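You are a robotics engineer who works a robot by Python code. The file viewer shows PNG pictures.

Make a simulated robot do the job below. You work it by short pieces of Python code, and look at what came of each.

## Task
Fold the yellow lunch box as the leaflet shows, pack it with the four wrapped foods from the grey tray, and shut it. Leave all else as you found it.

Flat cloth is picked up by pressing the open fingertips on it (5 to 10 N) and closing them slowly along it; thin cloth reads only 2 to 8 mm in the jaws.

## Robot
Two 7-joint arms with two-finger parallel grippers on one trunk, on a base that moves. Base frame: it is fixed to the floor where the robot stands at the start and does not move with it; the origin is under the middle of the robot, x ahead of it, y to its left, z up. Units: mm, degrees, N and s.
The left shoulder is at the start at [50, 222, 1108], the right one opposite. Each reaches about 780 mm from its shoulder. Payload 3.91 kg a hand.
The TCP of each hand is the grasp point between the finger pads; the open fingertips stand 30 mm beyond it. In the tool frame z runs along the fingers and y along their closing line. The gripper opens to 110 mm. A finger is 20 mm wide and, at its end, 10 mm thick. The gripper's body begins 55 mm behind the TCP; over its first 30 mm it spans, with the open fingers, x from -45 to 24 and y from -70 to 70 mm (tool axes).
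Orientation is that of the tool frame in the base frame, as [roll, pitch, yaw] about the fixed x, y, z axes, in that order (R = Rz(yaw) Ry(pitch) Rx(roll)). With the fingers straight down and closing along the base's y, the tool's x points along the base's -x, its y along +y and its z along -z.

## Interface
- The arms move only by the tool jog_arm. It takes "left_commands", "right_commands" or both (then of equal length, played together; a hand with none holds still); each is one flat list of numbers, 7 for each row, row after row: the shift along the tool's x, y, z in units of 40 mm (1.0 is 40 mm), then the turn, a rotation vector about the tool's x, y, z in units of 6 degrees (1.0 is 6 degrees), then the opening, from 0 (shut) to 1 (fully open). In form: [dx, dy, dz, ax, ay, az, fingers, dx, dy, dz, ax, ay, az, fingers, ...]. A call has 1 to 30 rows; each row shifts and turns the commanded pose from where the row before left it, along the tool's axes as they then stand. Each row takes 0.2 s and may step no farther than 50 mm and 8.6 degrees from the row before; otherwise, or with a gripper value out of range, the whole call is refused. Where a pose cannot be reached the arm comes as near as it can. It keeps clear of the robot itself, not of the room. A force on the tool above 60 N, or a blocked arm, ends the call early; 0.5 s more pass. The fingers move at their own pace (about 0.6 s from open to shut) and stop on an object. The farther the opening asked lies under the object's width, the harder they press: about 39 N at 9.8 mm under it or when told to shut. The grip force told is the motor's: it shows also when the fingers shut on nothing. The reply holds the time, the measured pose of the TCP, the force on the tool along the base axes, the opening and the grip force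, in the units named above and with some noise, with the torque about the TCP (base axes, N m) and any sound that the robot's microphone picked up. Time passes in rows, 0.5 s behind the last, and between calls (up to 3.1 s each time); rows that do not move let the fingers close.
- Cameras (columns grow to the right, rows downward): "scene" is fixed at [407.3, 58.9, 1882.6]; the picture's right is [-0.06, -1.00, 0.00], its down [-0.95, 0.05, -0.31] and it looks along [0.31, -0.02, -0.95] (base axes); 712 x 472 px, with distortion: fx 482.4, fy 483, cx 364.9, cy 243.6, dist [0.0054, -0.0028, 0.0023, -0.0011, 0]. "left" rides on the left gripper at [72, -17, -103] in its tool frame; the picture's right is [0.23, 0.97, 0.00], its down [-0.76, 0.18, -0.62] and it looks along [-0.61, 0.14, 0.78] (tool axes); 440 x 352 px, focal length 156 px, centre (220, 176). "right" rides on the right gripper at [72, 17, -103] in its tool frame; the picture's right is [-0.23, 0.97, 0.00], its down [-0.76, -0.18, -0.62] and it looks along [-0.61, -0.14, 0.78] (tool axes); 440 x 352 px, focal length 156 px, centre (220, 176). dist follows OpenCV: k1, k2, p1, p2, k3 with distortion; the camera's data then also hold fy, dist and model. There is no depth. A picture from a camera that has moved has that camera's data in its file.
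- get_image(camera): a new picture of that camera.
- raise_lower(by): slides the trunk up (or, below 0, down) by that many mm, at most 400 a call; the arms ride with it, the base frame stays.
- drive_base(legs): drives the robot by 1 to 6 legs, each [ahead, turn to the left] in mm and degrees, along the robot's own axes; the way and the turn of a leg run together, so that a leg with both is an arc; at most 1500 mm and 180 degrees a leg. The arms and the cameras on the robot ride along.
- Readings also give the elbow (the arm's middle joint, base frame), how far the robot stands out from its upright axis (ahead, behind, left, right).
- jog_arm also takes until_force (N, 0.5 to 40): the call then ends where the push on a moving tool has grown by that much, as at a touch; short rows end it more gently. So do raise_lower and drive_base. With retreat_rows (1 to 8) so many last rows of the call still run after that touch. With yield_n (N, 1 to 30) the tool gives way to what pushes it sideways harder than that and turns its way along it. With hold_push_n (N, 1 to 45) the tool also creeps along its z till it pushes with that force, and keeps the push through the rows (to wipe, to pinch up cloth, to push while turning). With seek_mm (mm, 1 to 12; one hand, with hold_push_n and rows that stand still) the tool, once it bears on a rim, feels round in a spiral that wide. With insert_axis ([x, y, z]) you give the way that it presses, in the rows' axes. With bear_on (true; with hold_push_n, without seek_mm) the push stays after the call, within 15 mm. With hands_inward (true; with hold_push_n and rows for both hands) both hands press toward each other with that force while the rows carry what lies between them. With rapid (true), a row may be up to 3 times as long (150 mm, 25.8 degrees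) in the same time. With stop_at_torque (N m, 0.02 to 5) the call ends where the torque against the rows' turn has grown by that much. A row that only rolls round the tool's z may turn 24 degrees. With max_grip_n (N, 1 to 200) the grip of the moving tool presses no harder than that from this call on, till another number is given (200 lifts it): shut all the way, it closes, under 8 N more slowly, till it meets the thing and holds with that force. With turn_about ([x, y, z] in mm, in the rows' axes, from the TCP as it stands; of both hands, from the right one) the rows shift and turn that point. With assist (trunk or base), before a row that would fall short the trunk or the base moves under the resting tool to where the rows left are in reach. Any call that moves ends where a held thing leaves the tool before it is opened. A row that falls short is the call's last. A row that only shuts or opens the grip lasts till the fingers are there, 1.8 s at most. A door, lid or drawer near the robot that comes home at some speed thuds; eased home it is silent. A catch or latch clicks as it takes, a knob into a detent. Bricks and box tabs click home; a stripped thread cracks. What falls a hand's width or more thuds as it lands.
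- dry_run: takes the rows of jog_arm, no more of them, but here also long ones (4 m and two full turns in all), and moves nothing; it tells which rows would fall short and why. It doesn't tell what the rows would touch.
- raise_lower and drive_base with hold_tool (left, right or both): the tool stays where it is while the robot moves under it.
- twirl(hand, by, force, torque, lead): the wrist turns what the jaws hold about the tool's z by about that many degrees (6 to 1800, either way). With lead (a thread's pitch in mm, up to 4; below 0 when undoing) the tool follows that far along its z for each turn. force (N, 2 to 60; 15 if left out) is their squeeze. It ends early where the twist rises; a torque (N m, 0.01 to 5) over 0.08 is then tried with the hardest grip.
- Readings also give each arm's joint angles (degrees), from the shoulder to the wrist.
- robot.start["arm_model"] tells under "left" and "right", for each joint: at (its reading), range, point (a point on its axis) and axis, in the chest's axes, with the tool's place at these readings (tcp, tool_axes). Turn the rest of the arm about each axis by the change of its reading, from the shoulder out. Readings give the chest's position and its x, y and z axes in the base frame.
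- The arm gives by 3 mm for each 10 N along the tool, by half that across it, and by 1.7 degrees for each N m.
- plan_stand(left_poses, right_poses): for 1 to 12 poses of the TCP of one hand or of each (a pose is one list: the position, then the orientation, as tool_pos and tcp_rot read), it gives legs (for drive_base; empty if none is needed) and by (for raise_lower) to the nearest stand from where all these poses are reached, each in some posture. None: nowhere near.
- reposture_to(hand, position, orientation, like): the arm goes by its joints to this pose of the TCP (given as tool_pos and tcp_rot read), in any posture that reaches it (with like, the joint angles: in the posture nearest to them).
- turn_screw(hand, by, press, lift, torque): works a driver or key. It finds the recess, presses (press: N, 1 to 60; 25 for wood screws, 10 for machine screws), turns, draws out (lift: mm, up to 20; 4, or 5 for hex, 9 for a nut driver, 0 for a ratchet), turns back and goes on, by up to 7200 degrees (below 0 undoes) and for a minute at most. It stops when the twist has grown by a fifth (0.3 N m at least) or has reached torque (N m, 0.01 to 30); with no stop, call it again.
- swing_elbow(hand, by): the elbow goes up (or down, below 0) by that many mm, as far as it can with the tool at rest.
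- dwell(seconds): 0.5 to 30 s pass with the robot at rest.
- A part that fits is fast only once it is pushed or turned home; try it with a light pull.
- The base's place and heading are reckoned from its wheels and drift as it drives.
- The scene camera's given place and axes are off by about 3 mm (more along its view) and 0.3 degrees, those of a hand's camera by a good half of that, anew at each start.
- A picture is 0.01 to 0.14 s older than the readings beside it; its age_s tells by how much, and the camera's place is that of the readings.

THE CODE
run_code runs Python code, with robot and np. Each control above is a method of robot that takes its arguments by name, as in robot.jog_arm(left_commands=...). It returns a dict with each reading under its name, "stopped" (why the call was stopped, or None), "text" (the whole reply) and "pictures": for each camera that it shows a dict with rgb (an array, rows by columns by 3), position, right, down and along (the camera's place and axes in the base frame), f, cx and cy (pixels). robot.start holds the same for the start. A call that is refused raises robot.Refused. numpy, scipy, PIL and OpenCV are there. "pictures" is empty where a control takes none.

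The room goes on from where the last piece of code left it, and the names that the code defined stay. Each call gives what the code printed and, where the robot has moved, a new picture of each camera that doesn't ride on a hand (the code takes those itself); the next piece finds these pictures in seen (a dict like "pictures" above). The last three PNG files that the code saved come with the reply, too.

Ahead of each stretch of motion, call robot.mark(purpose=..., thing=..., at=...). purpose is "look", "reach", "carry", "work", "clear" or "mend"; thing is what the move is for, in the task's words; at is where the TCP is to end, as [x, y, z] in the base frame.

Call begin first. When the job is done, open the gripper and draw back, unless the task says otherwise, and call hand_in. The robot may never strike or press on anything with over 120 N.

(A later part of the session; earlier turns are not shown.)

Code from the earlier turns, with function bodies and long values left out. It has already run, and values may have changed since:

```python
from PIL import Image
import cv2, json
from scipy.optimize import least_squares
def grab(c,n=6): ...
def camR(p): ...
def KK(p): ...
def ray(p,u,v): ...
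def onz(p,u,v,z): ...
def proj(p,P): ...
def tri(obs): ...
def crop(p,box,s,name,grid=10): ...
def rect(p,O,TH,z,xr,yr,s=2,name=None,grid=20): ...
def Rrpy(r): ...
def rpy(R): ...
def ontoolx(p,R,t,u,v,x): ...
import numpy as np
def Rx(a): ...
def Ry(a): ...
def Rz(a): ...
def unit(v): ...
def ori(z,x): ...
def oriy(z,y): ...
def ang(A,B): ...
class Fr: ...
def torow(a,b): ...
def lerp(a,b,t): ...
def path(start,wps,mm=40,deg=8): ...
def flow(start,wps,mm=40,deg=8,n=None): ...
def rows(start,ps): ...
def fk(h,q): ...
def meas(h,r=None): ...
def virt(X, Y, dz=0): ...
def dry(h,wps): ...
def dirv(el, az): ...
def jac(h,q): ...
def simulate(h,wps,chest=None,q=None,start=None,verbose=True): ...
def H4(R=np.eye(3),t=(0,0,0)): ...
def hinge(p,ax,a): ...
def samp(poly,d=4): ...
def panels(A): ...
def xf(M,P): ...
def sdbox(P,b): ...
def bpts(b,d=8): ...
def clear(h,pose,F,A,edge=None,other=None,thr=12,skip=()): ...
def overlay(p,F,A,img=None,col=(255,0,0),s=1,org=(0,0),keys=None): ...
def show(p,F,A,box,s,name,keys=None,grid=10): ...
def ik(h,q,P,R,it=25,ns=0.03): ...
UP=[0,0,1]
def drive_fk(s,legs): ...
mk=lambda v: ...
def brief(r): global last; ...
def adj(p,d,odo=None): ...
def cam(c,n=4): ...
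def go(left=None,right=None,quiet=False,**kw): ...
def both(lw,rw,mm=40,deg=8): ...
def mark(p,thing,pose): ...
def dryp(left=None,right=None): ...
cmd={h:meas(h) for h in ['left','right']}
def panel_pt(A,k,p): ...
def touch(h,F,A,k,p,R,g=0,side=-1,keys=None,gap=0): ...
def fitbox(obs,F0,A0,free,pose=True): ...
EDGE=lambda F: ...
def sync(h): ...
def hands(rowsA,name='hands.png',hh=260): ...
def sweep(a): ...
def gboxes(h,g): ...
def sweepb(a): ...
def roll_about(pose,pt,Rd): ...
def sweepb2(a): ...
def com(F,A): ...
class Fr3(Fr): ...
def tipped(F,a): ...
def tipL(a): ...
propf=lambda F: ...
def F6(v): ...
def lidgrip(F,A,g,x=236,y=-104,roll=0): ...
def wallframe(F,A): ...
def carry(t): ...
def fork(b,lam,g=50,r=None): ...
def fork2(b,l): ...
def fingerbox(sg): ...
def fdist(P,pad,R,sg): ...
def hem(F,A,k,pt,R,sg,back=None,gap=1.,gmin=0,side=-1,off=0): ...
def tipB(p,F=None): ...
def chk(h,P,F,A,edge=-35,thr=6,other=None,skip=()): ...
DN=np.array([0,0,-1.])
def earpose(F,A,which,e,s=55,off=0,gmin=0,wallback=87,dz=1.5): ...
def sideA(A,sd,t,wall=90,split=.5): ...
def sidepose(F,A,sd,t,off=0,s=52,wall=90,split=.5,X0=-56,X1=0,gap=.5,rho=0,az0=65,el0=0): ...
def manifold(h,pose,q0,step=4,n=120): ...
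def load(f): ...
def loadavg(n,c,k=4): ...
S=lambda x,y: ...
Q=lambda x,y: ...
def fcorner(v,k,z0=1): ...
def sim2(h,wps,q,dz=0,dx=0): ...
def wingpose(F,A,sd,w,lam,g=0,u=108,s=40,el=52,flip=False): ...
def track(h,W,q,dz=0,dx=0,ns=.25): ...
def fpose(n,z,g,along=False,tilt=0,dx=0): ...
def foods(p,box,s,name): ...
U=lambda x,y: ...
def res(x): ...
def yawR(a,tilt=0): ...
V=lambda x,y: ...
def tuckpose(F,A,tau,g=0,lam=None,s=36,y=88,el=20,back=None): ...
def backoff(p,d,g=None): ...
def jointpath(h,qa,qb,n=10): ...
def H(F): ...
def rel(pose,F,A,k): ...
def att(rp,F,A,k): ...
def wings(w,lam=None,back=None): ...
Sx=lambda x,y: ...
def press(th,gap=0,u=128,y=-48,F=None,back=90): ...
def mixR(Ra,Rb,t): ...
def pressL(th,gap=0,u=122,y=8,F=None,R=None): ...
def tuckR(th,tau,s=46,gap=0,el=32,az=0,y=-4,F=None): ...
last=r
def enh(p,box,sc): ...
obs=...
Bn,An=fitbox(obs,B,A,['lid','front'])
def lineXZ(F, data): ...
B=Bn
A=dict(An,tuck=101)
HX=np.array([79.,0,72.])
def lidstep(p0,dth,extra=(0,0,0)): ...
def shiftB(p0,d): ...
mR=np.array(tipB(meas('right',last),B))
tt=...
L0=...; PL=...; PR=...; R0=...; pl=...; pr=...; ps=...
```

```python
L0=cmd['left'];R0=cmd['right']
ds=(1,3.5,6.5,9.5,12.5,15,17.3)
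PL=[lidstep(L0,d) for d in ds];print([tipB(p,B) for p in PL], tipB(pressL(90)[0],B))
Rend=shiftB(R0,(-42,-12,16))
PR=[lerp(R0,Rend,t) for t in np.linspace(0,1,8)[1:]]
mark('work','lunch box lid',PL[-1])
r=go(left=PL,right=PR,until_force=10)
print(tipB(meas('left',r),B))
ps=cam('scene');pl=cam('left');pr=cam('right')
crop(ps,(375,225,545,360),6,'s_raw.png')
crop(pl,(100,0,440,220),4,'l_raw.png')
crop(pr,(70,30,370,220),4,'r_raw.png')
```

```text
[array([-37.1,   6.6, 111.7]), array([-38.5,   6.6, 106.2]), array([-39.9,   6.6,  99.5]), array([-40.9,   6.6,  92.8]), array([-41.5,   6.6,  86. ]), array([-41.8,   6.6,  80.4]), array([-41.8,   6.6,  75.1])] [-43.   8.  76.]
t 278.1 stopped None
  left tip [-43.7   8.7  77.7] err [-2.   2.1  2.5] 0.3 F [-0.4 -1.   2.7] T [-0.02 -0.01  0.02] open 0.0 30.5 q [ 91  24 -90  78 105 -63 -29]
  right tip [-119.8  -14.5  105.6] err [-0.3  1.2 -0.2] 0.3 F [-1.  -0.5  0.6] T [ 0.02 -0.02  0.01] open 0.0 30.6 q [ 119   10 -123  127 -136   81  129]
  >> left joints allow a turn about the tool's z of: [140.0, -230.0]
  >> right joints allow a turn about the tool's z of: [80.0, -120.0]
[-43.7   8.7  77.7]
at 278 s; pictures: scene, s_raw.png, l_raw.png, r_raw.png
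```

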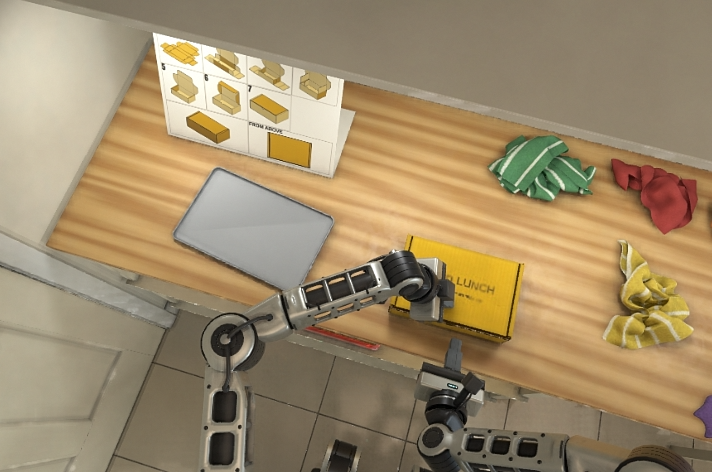

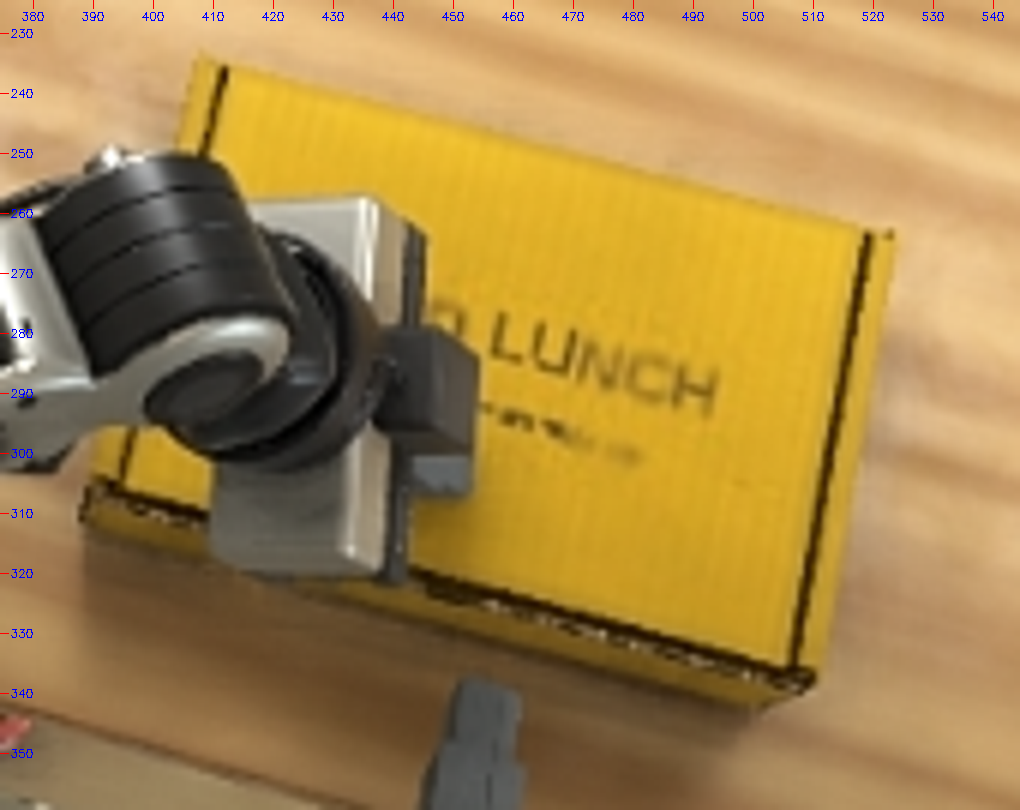

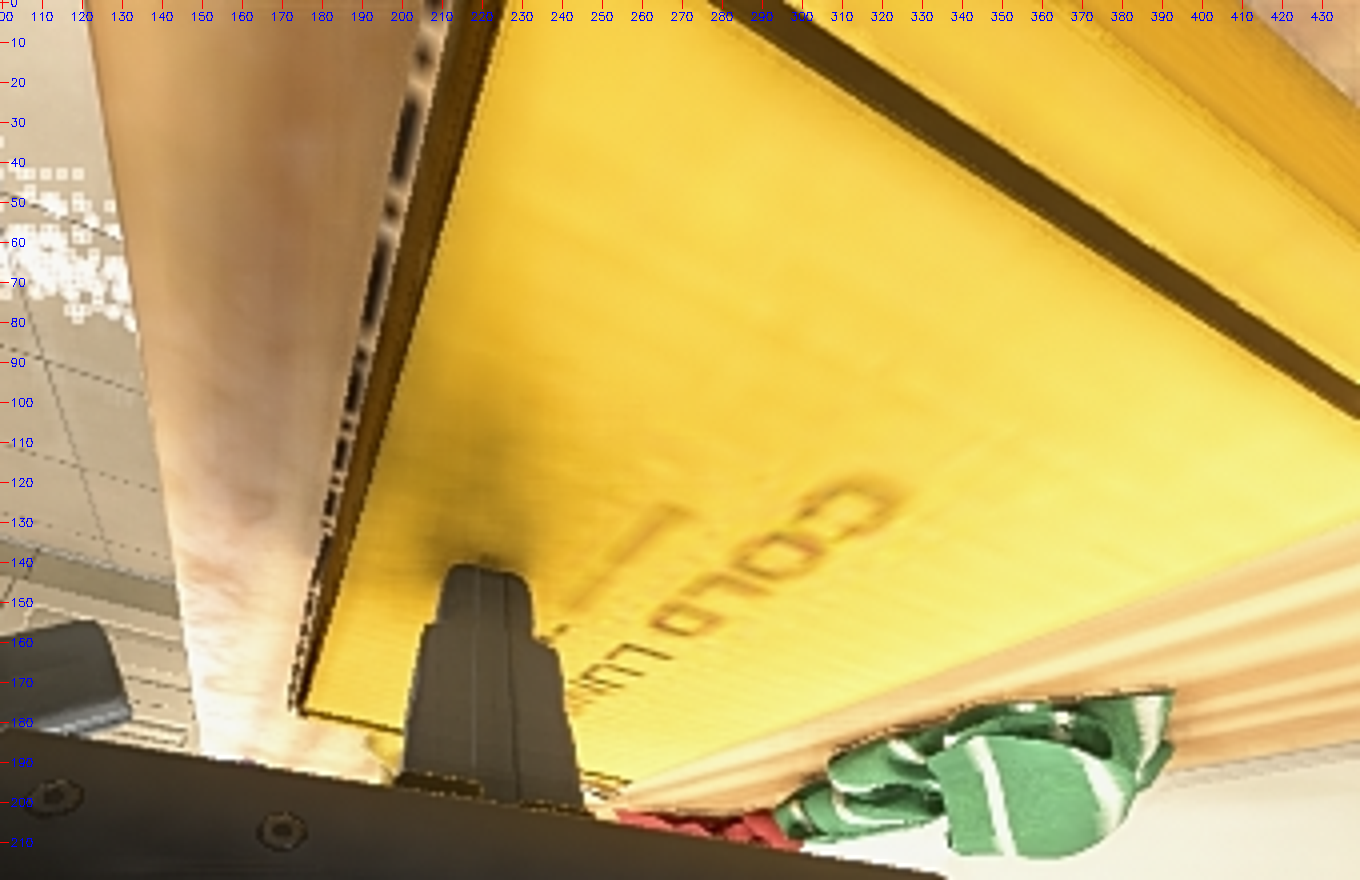

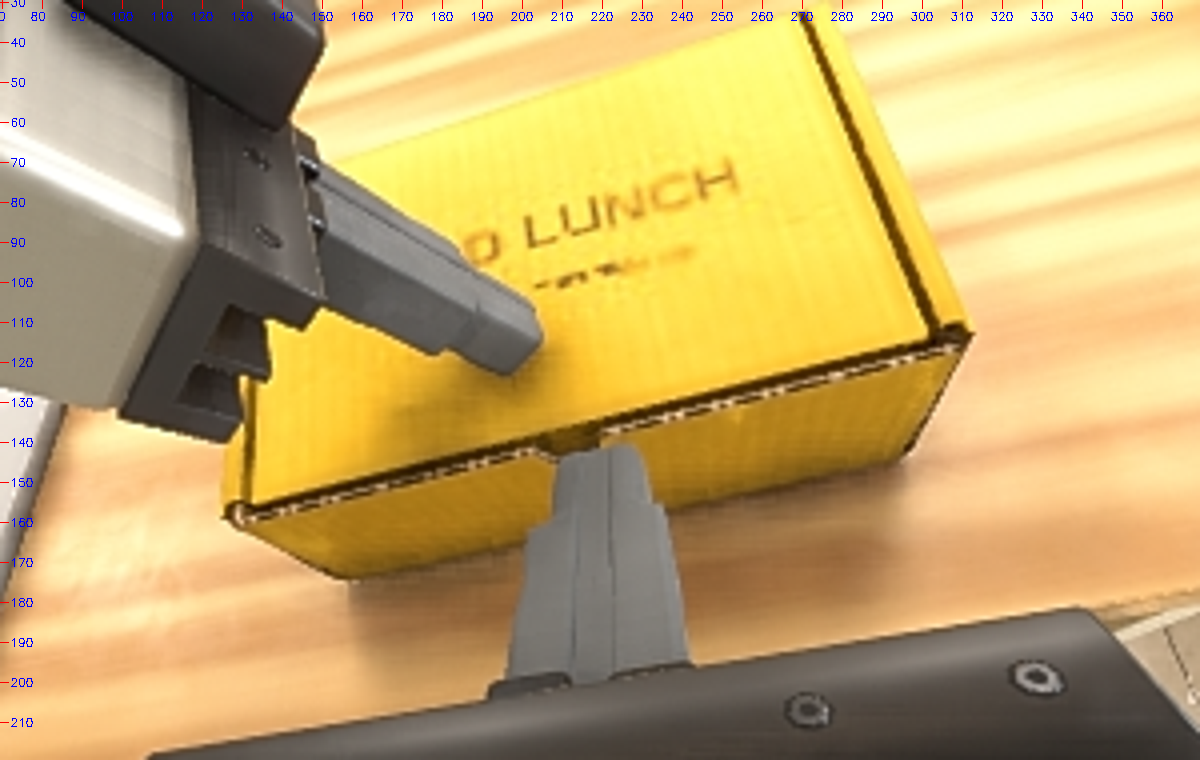

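```python
L0=cmd['left']
PL=[shiftB(L0,(0,0,-d)) for d in(1.5,3,4.5)]
mark('work','lunch box lid',PL[-1])
r=go(left=PL,until_force=5)
print(r['text'])
pr1=cam('right')
crop(pr1,(70,30,370,220),4,'r_pressed.png')
```

```text
t 278.9 stopped None
  left tip [-44.    6.9  74. ] err [-2.4  0.4  3.3] 0.5 F [-1.4 -0.3  5.6] T [-0.04 -0.03 -0.01] open 0.0 29.9 q [ 90  24 -90  78 104 -63 -29]
  right tip [-120.3  -14.4  106. ] err [-0.9  1.3  0.1] 0.2 F [ 0.3  0.  -0.5] T [-0.01  0.01 -0.02] open 0.0 30.2 q [ 119   10 -123  127 -136   81  129]
  >> left joints allow a turn about the tool's z of: [140.0, -230.0]
time: 278.9
left_tool_pos: [593.7, -111.1, 942.7]
left_tcp_rot: [179.6, 30.3, 79.5]
left_force: [-1.4, 0.2, 5.6]
left_torque: [-0.05, -0.01, -0.01]
left_opening: 0.0
left_gripper_force: 29.9
left_joint angles: [90.5, 23.9, -90.5, 77.8, 104.5, -62.6, -29.1]
left_elbow: [513.9, 254.0, 1105.9]
right_tool_pos: [488.1, -113.0, 964.7]
right_tcp_rot: [-179.7, -58.1, -20.6]
right_force: [0.3, -0.1, -0.5]
right_torque: [-0.01, 0.01, -0.02]
right_opening: 0.0
right_gripper_force: 30.2
right_joint angles: [118.9, 10.5, -123.2, 127.0, -136.4, 81.0, 129.2]
right_elbow: [295.4, -285.4, 1237.1]
left joints allow a turn about the tool's z of: [140.0, -230.0]
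trunk travel left (down, up): [-348.0, 134.0]
robot x, y, heading: [91.8, 67.8, -20.4]
stands out: [587.0, 293.0, 386.0, 331.0]
chest position: [90.8, 68.7, 1105.8]
chest axes: [[0.9358, -0.3525, 0.0006], [0.3525, 0.9358, 0.0], [-0.0006, 0.0002, 1.0]]
at 279 s; pictures: scene, r_pressed.png
```

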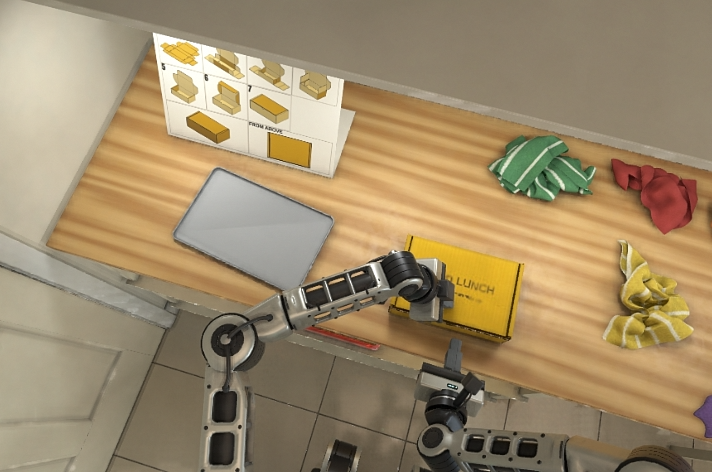

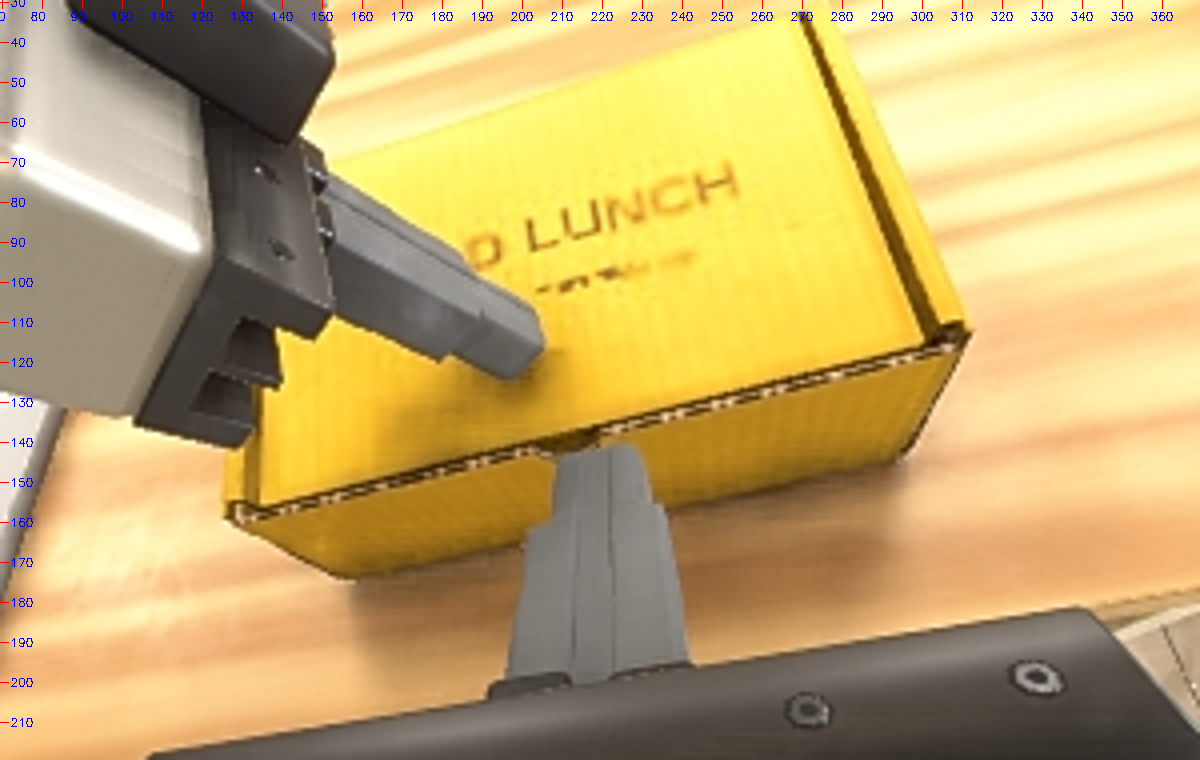

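```python
L0=cmd['left']
Lup=shiftB(L0,(-2,18,45));Lup=(Lup[0],Lup[1],.25)
PL=[shiftB(L0,(0,0,6)),shiftB(L0,(0,3,18)),Lup]
mark('clear','lunch box',Lup)
r=go(left=PL)
ps=cam('scene');pl=cam('left');pr=cam('right')
crop(ps,(375,225,545,360),6,'s_raw.png')
crop(pl,(100,0,440,220),4,'l_raw.png')
crop(pr,(70,30,370,220),4,'r_raw.png')
```

```text
t 280.0 stopped None
  left tip [-46.5  25.7 115.7] err [-2.8  1.   0.1] 0.2 F [0.2 0.6 0.3] T [0.01 0.01 0.02] open 28.0 0.0 q [ 94  27 -89  79 107 -67 -29]
  right tip [-119.8  -14.6  106. ] err [-0.4  1.   0.1] 0.2 F [ 0.5 -0.3  0.1] T [-0.02 -0.01 -0.02] open 0.0 30.4 q [ 118   10 -124  127 -137   81  130]
  >> left joints allow a turn about the tool's z of: [140.0, -230.0]
at 280 s; pictures: scene, s_raw.png, l_raw.png, r_raw.png
```

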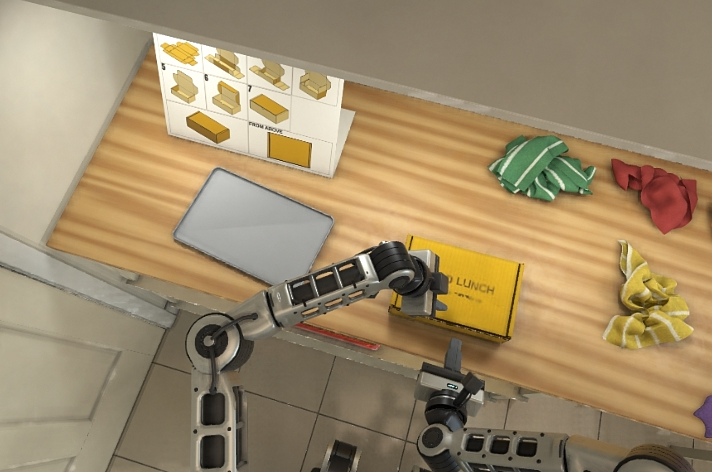

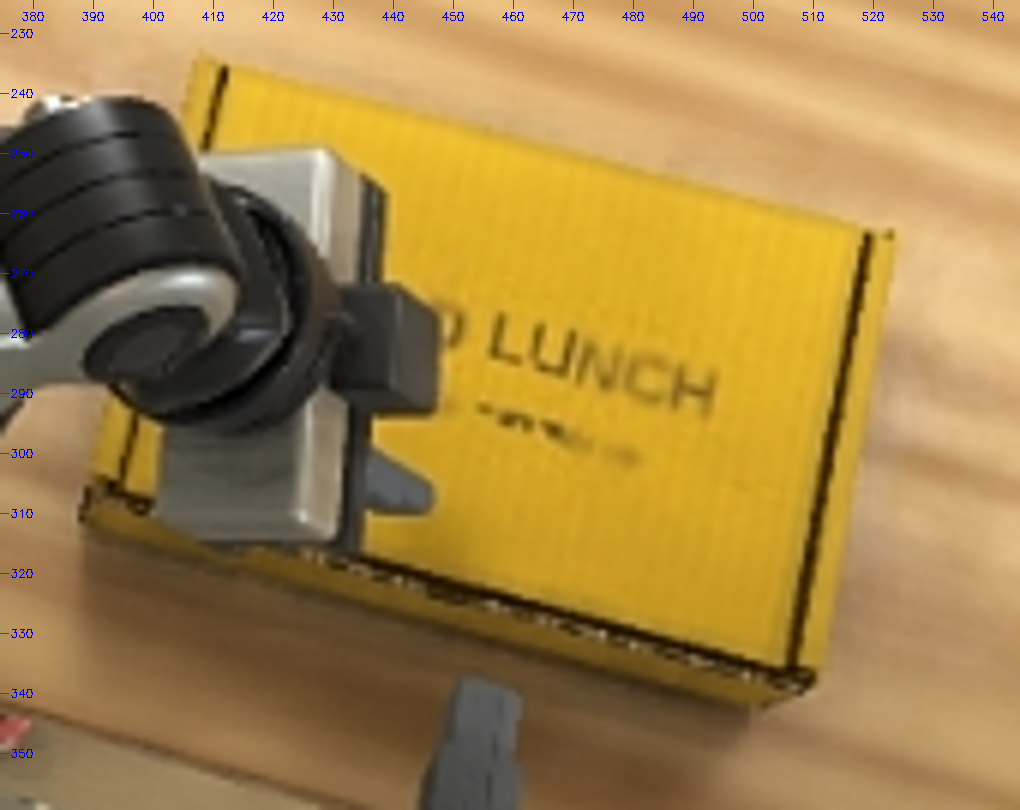

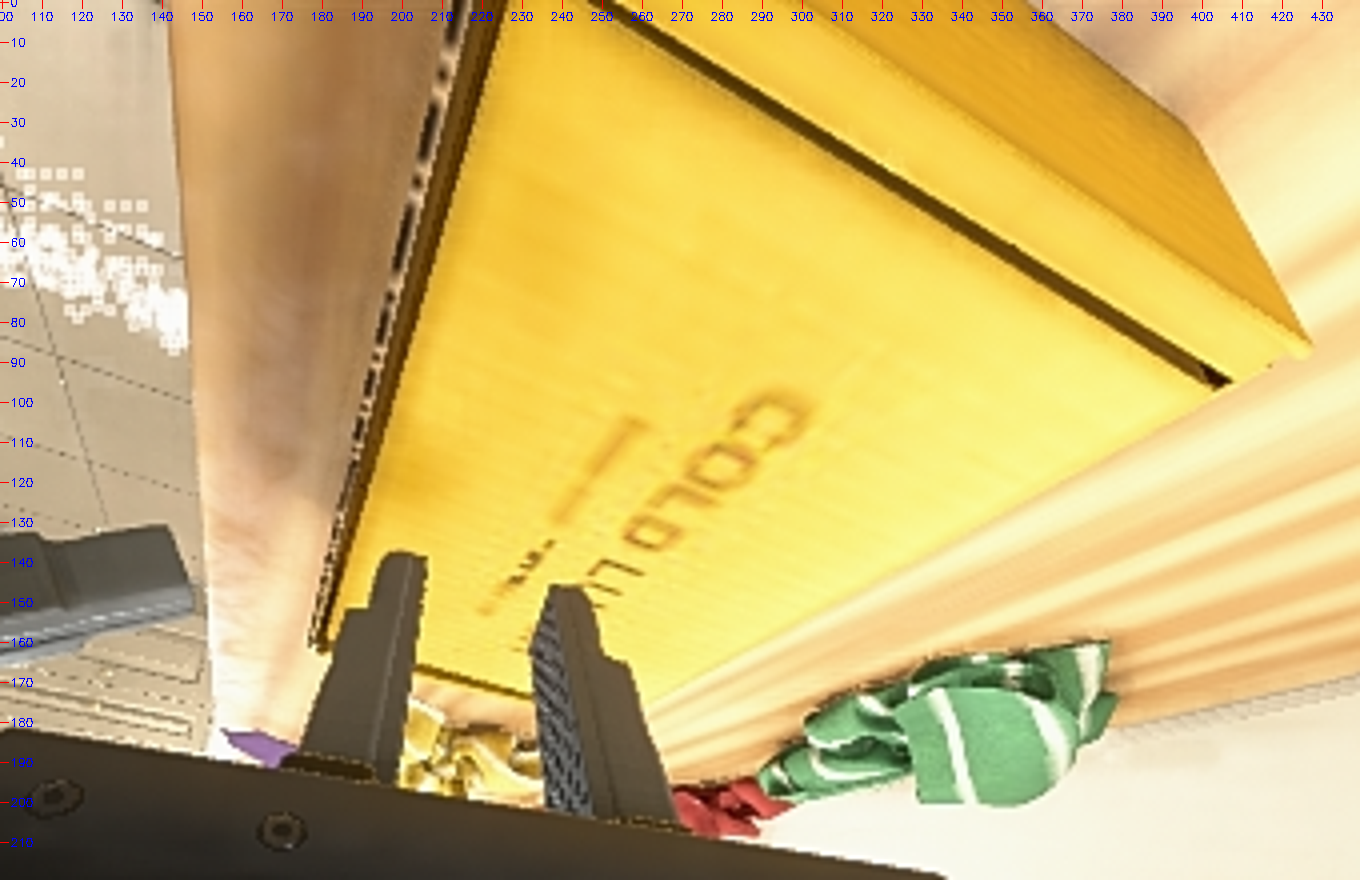

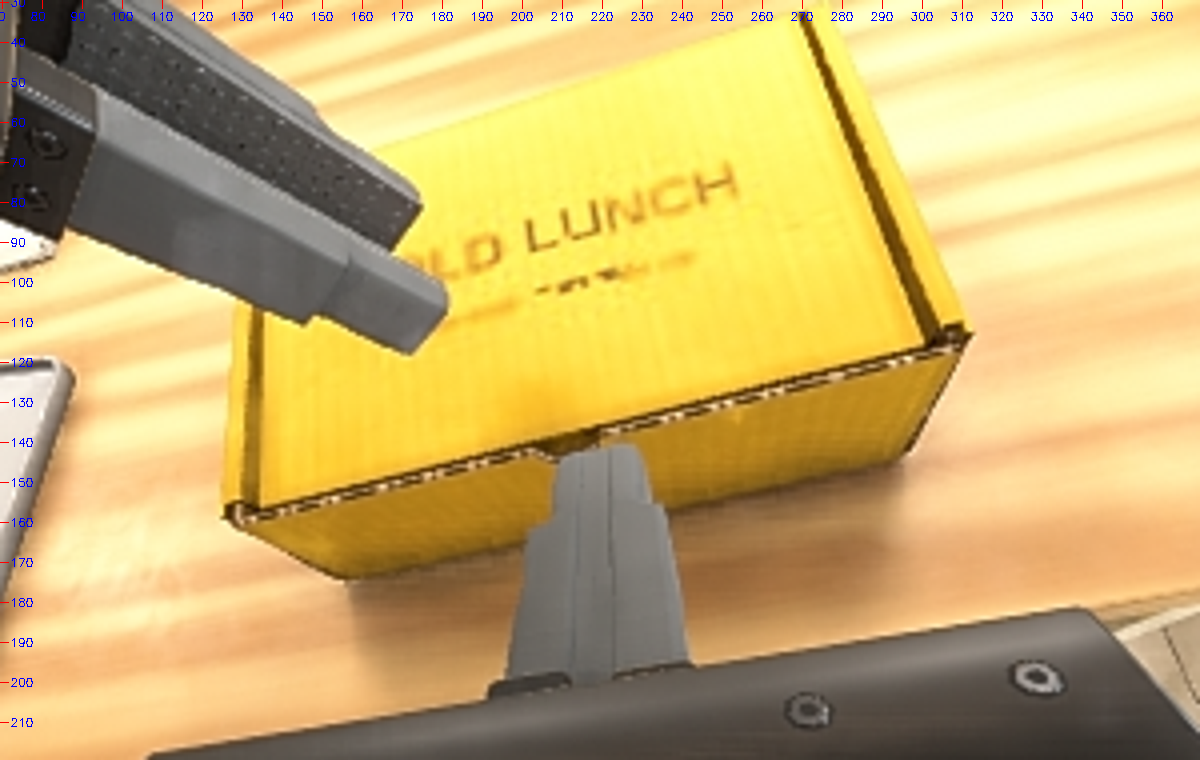

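```python
Lend=B.pose([-120,170,225],ori(dirv(58,-72),DN),110)
Rend=B.pose([-145,-50,225],ori(dirv(42,2),UP),110)
PL=flow(cmd['left'],[Lend],n=6);PR=flow(cmd['right'],[Rend],n=6)
A.update(lid=91,tuck=90)
for a,b in zip(PL,PR):
    print(clear('left',a,B,A,edge=-150,other=b,thr=20)[:2],clear('right',b,B,A,edge=-150,thr=20)[:2])
t=dryp(left=PL,right=PR);print(t)
if 'every row is in reach' in t:
    mark('clear','lunch box',Lend)
    r=go(left=PL,right=PR)
    r=robot.dwell(seconds=2);last=r
    ps=cam('scene');pl=cam('left');pr=cam('right')
    crop(ps,(375,225,545,360),6,'s_raw.png')
    Image.fromarray(cv2.resize(np.hstack([np.asarray(pl['rgb']),np.asarray(pr['rgb'])]).astype(np.uint8),None,fx=2,fy=2,interpolation=cv2.INTER_CUBIC)).save('hands_raw.png')
    Image.fromarray(np.hstack([np.asarray(robot.start['pictures']['scene']['rgb']),np.asarray(ps['rgb'])]).astype(np.uint8)).save('before_after.png')
```

```text
[] []
[] []
[] []
[] []
[] []
[] []
every row is in reach
t 281.6 stopped None
  left tip [-123.3  171.2  222.6] err [-3.4  1.3 -2.4] 0.3 F [-0.5 -0.3  0. ] T [-0.01 -0.    0.01] open 110.1 0.2 q [106  57 -82 104 115 -78 -20]
  right tip [-144.7  -49.8  225. ] err [0.3 0.1 0. ] 0.2 F [0.1 0.8 0.5] T [-0.01 -0.01 -0.01] open 109.6 0.1 q [ 138   30 -111  129 -104   71   99]
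  >> left joints allow a turn about the tool's z of: [150.0, -200.0]
  >> right joints allow a turn about the tool's z of: [80.0, -270.0]
at 284 s; pictures: scene, s_raw.png, hands_raw.png, before_after.png
```

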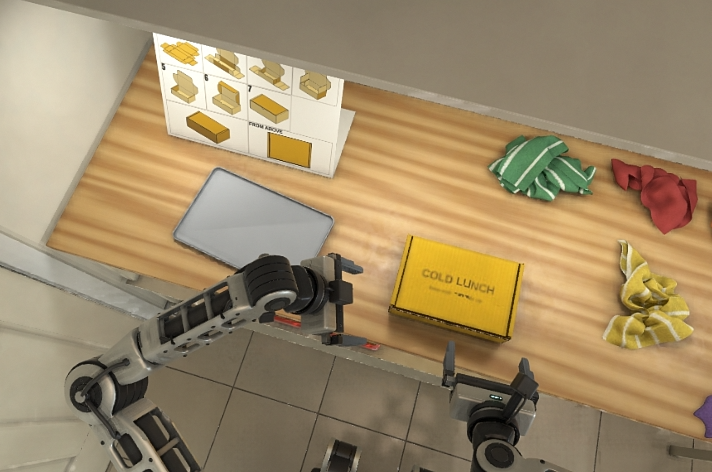

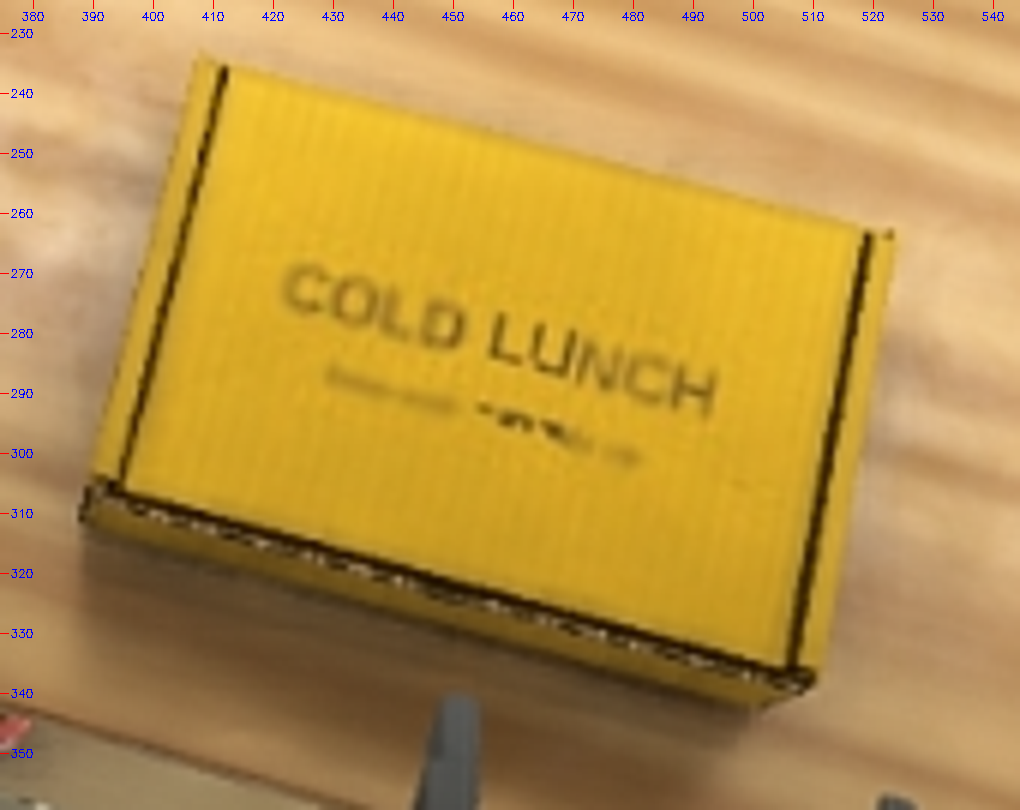

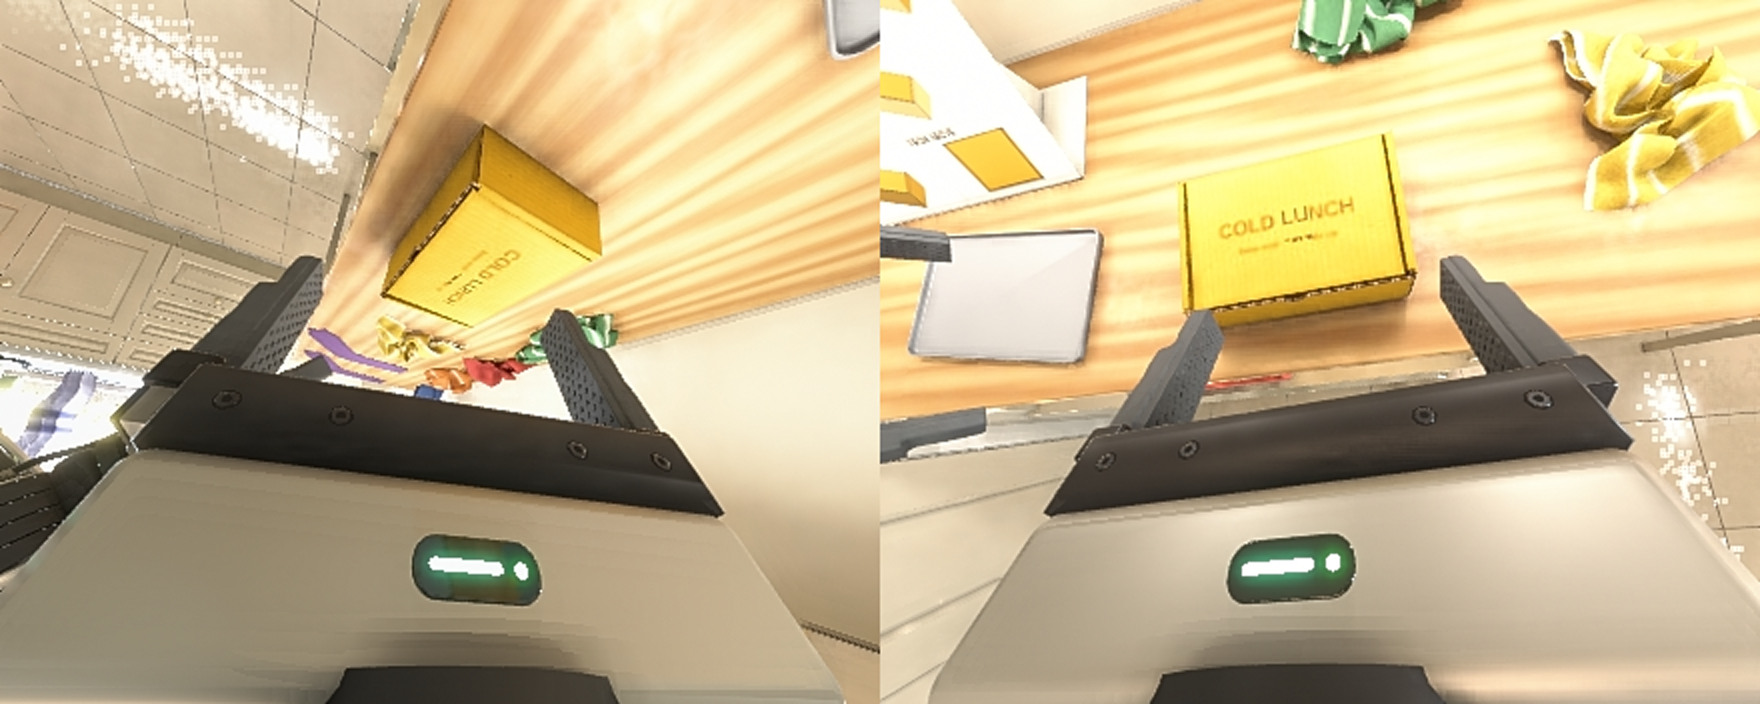

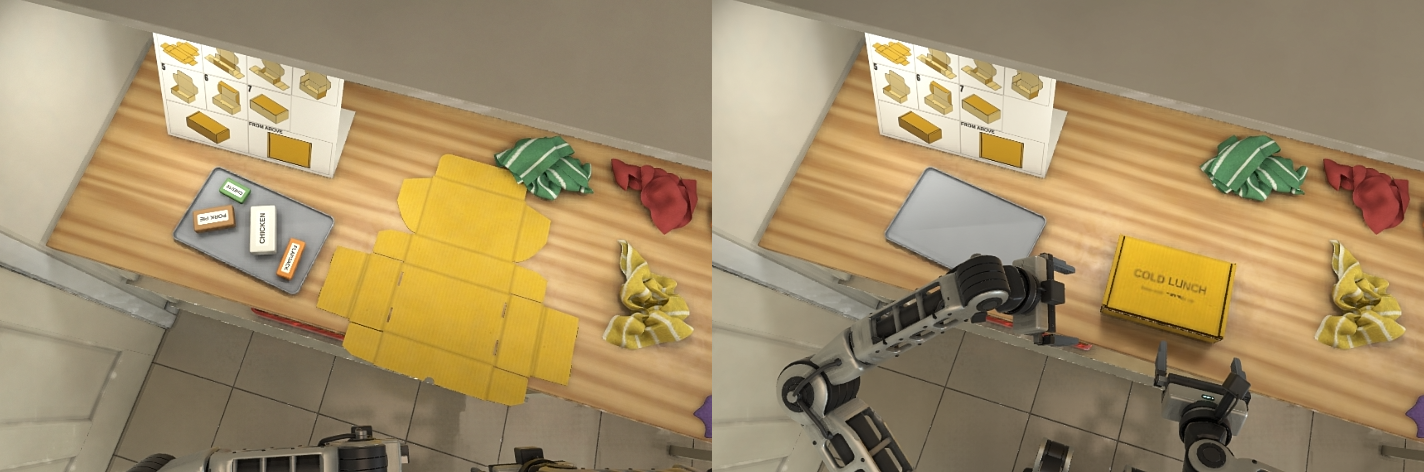

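Request:
hand_in()

```text
Handed in.
```

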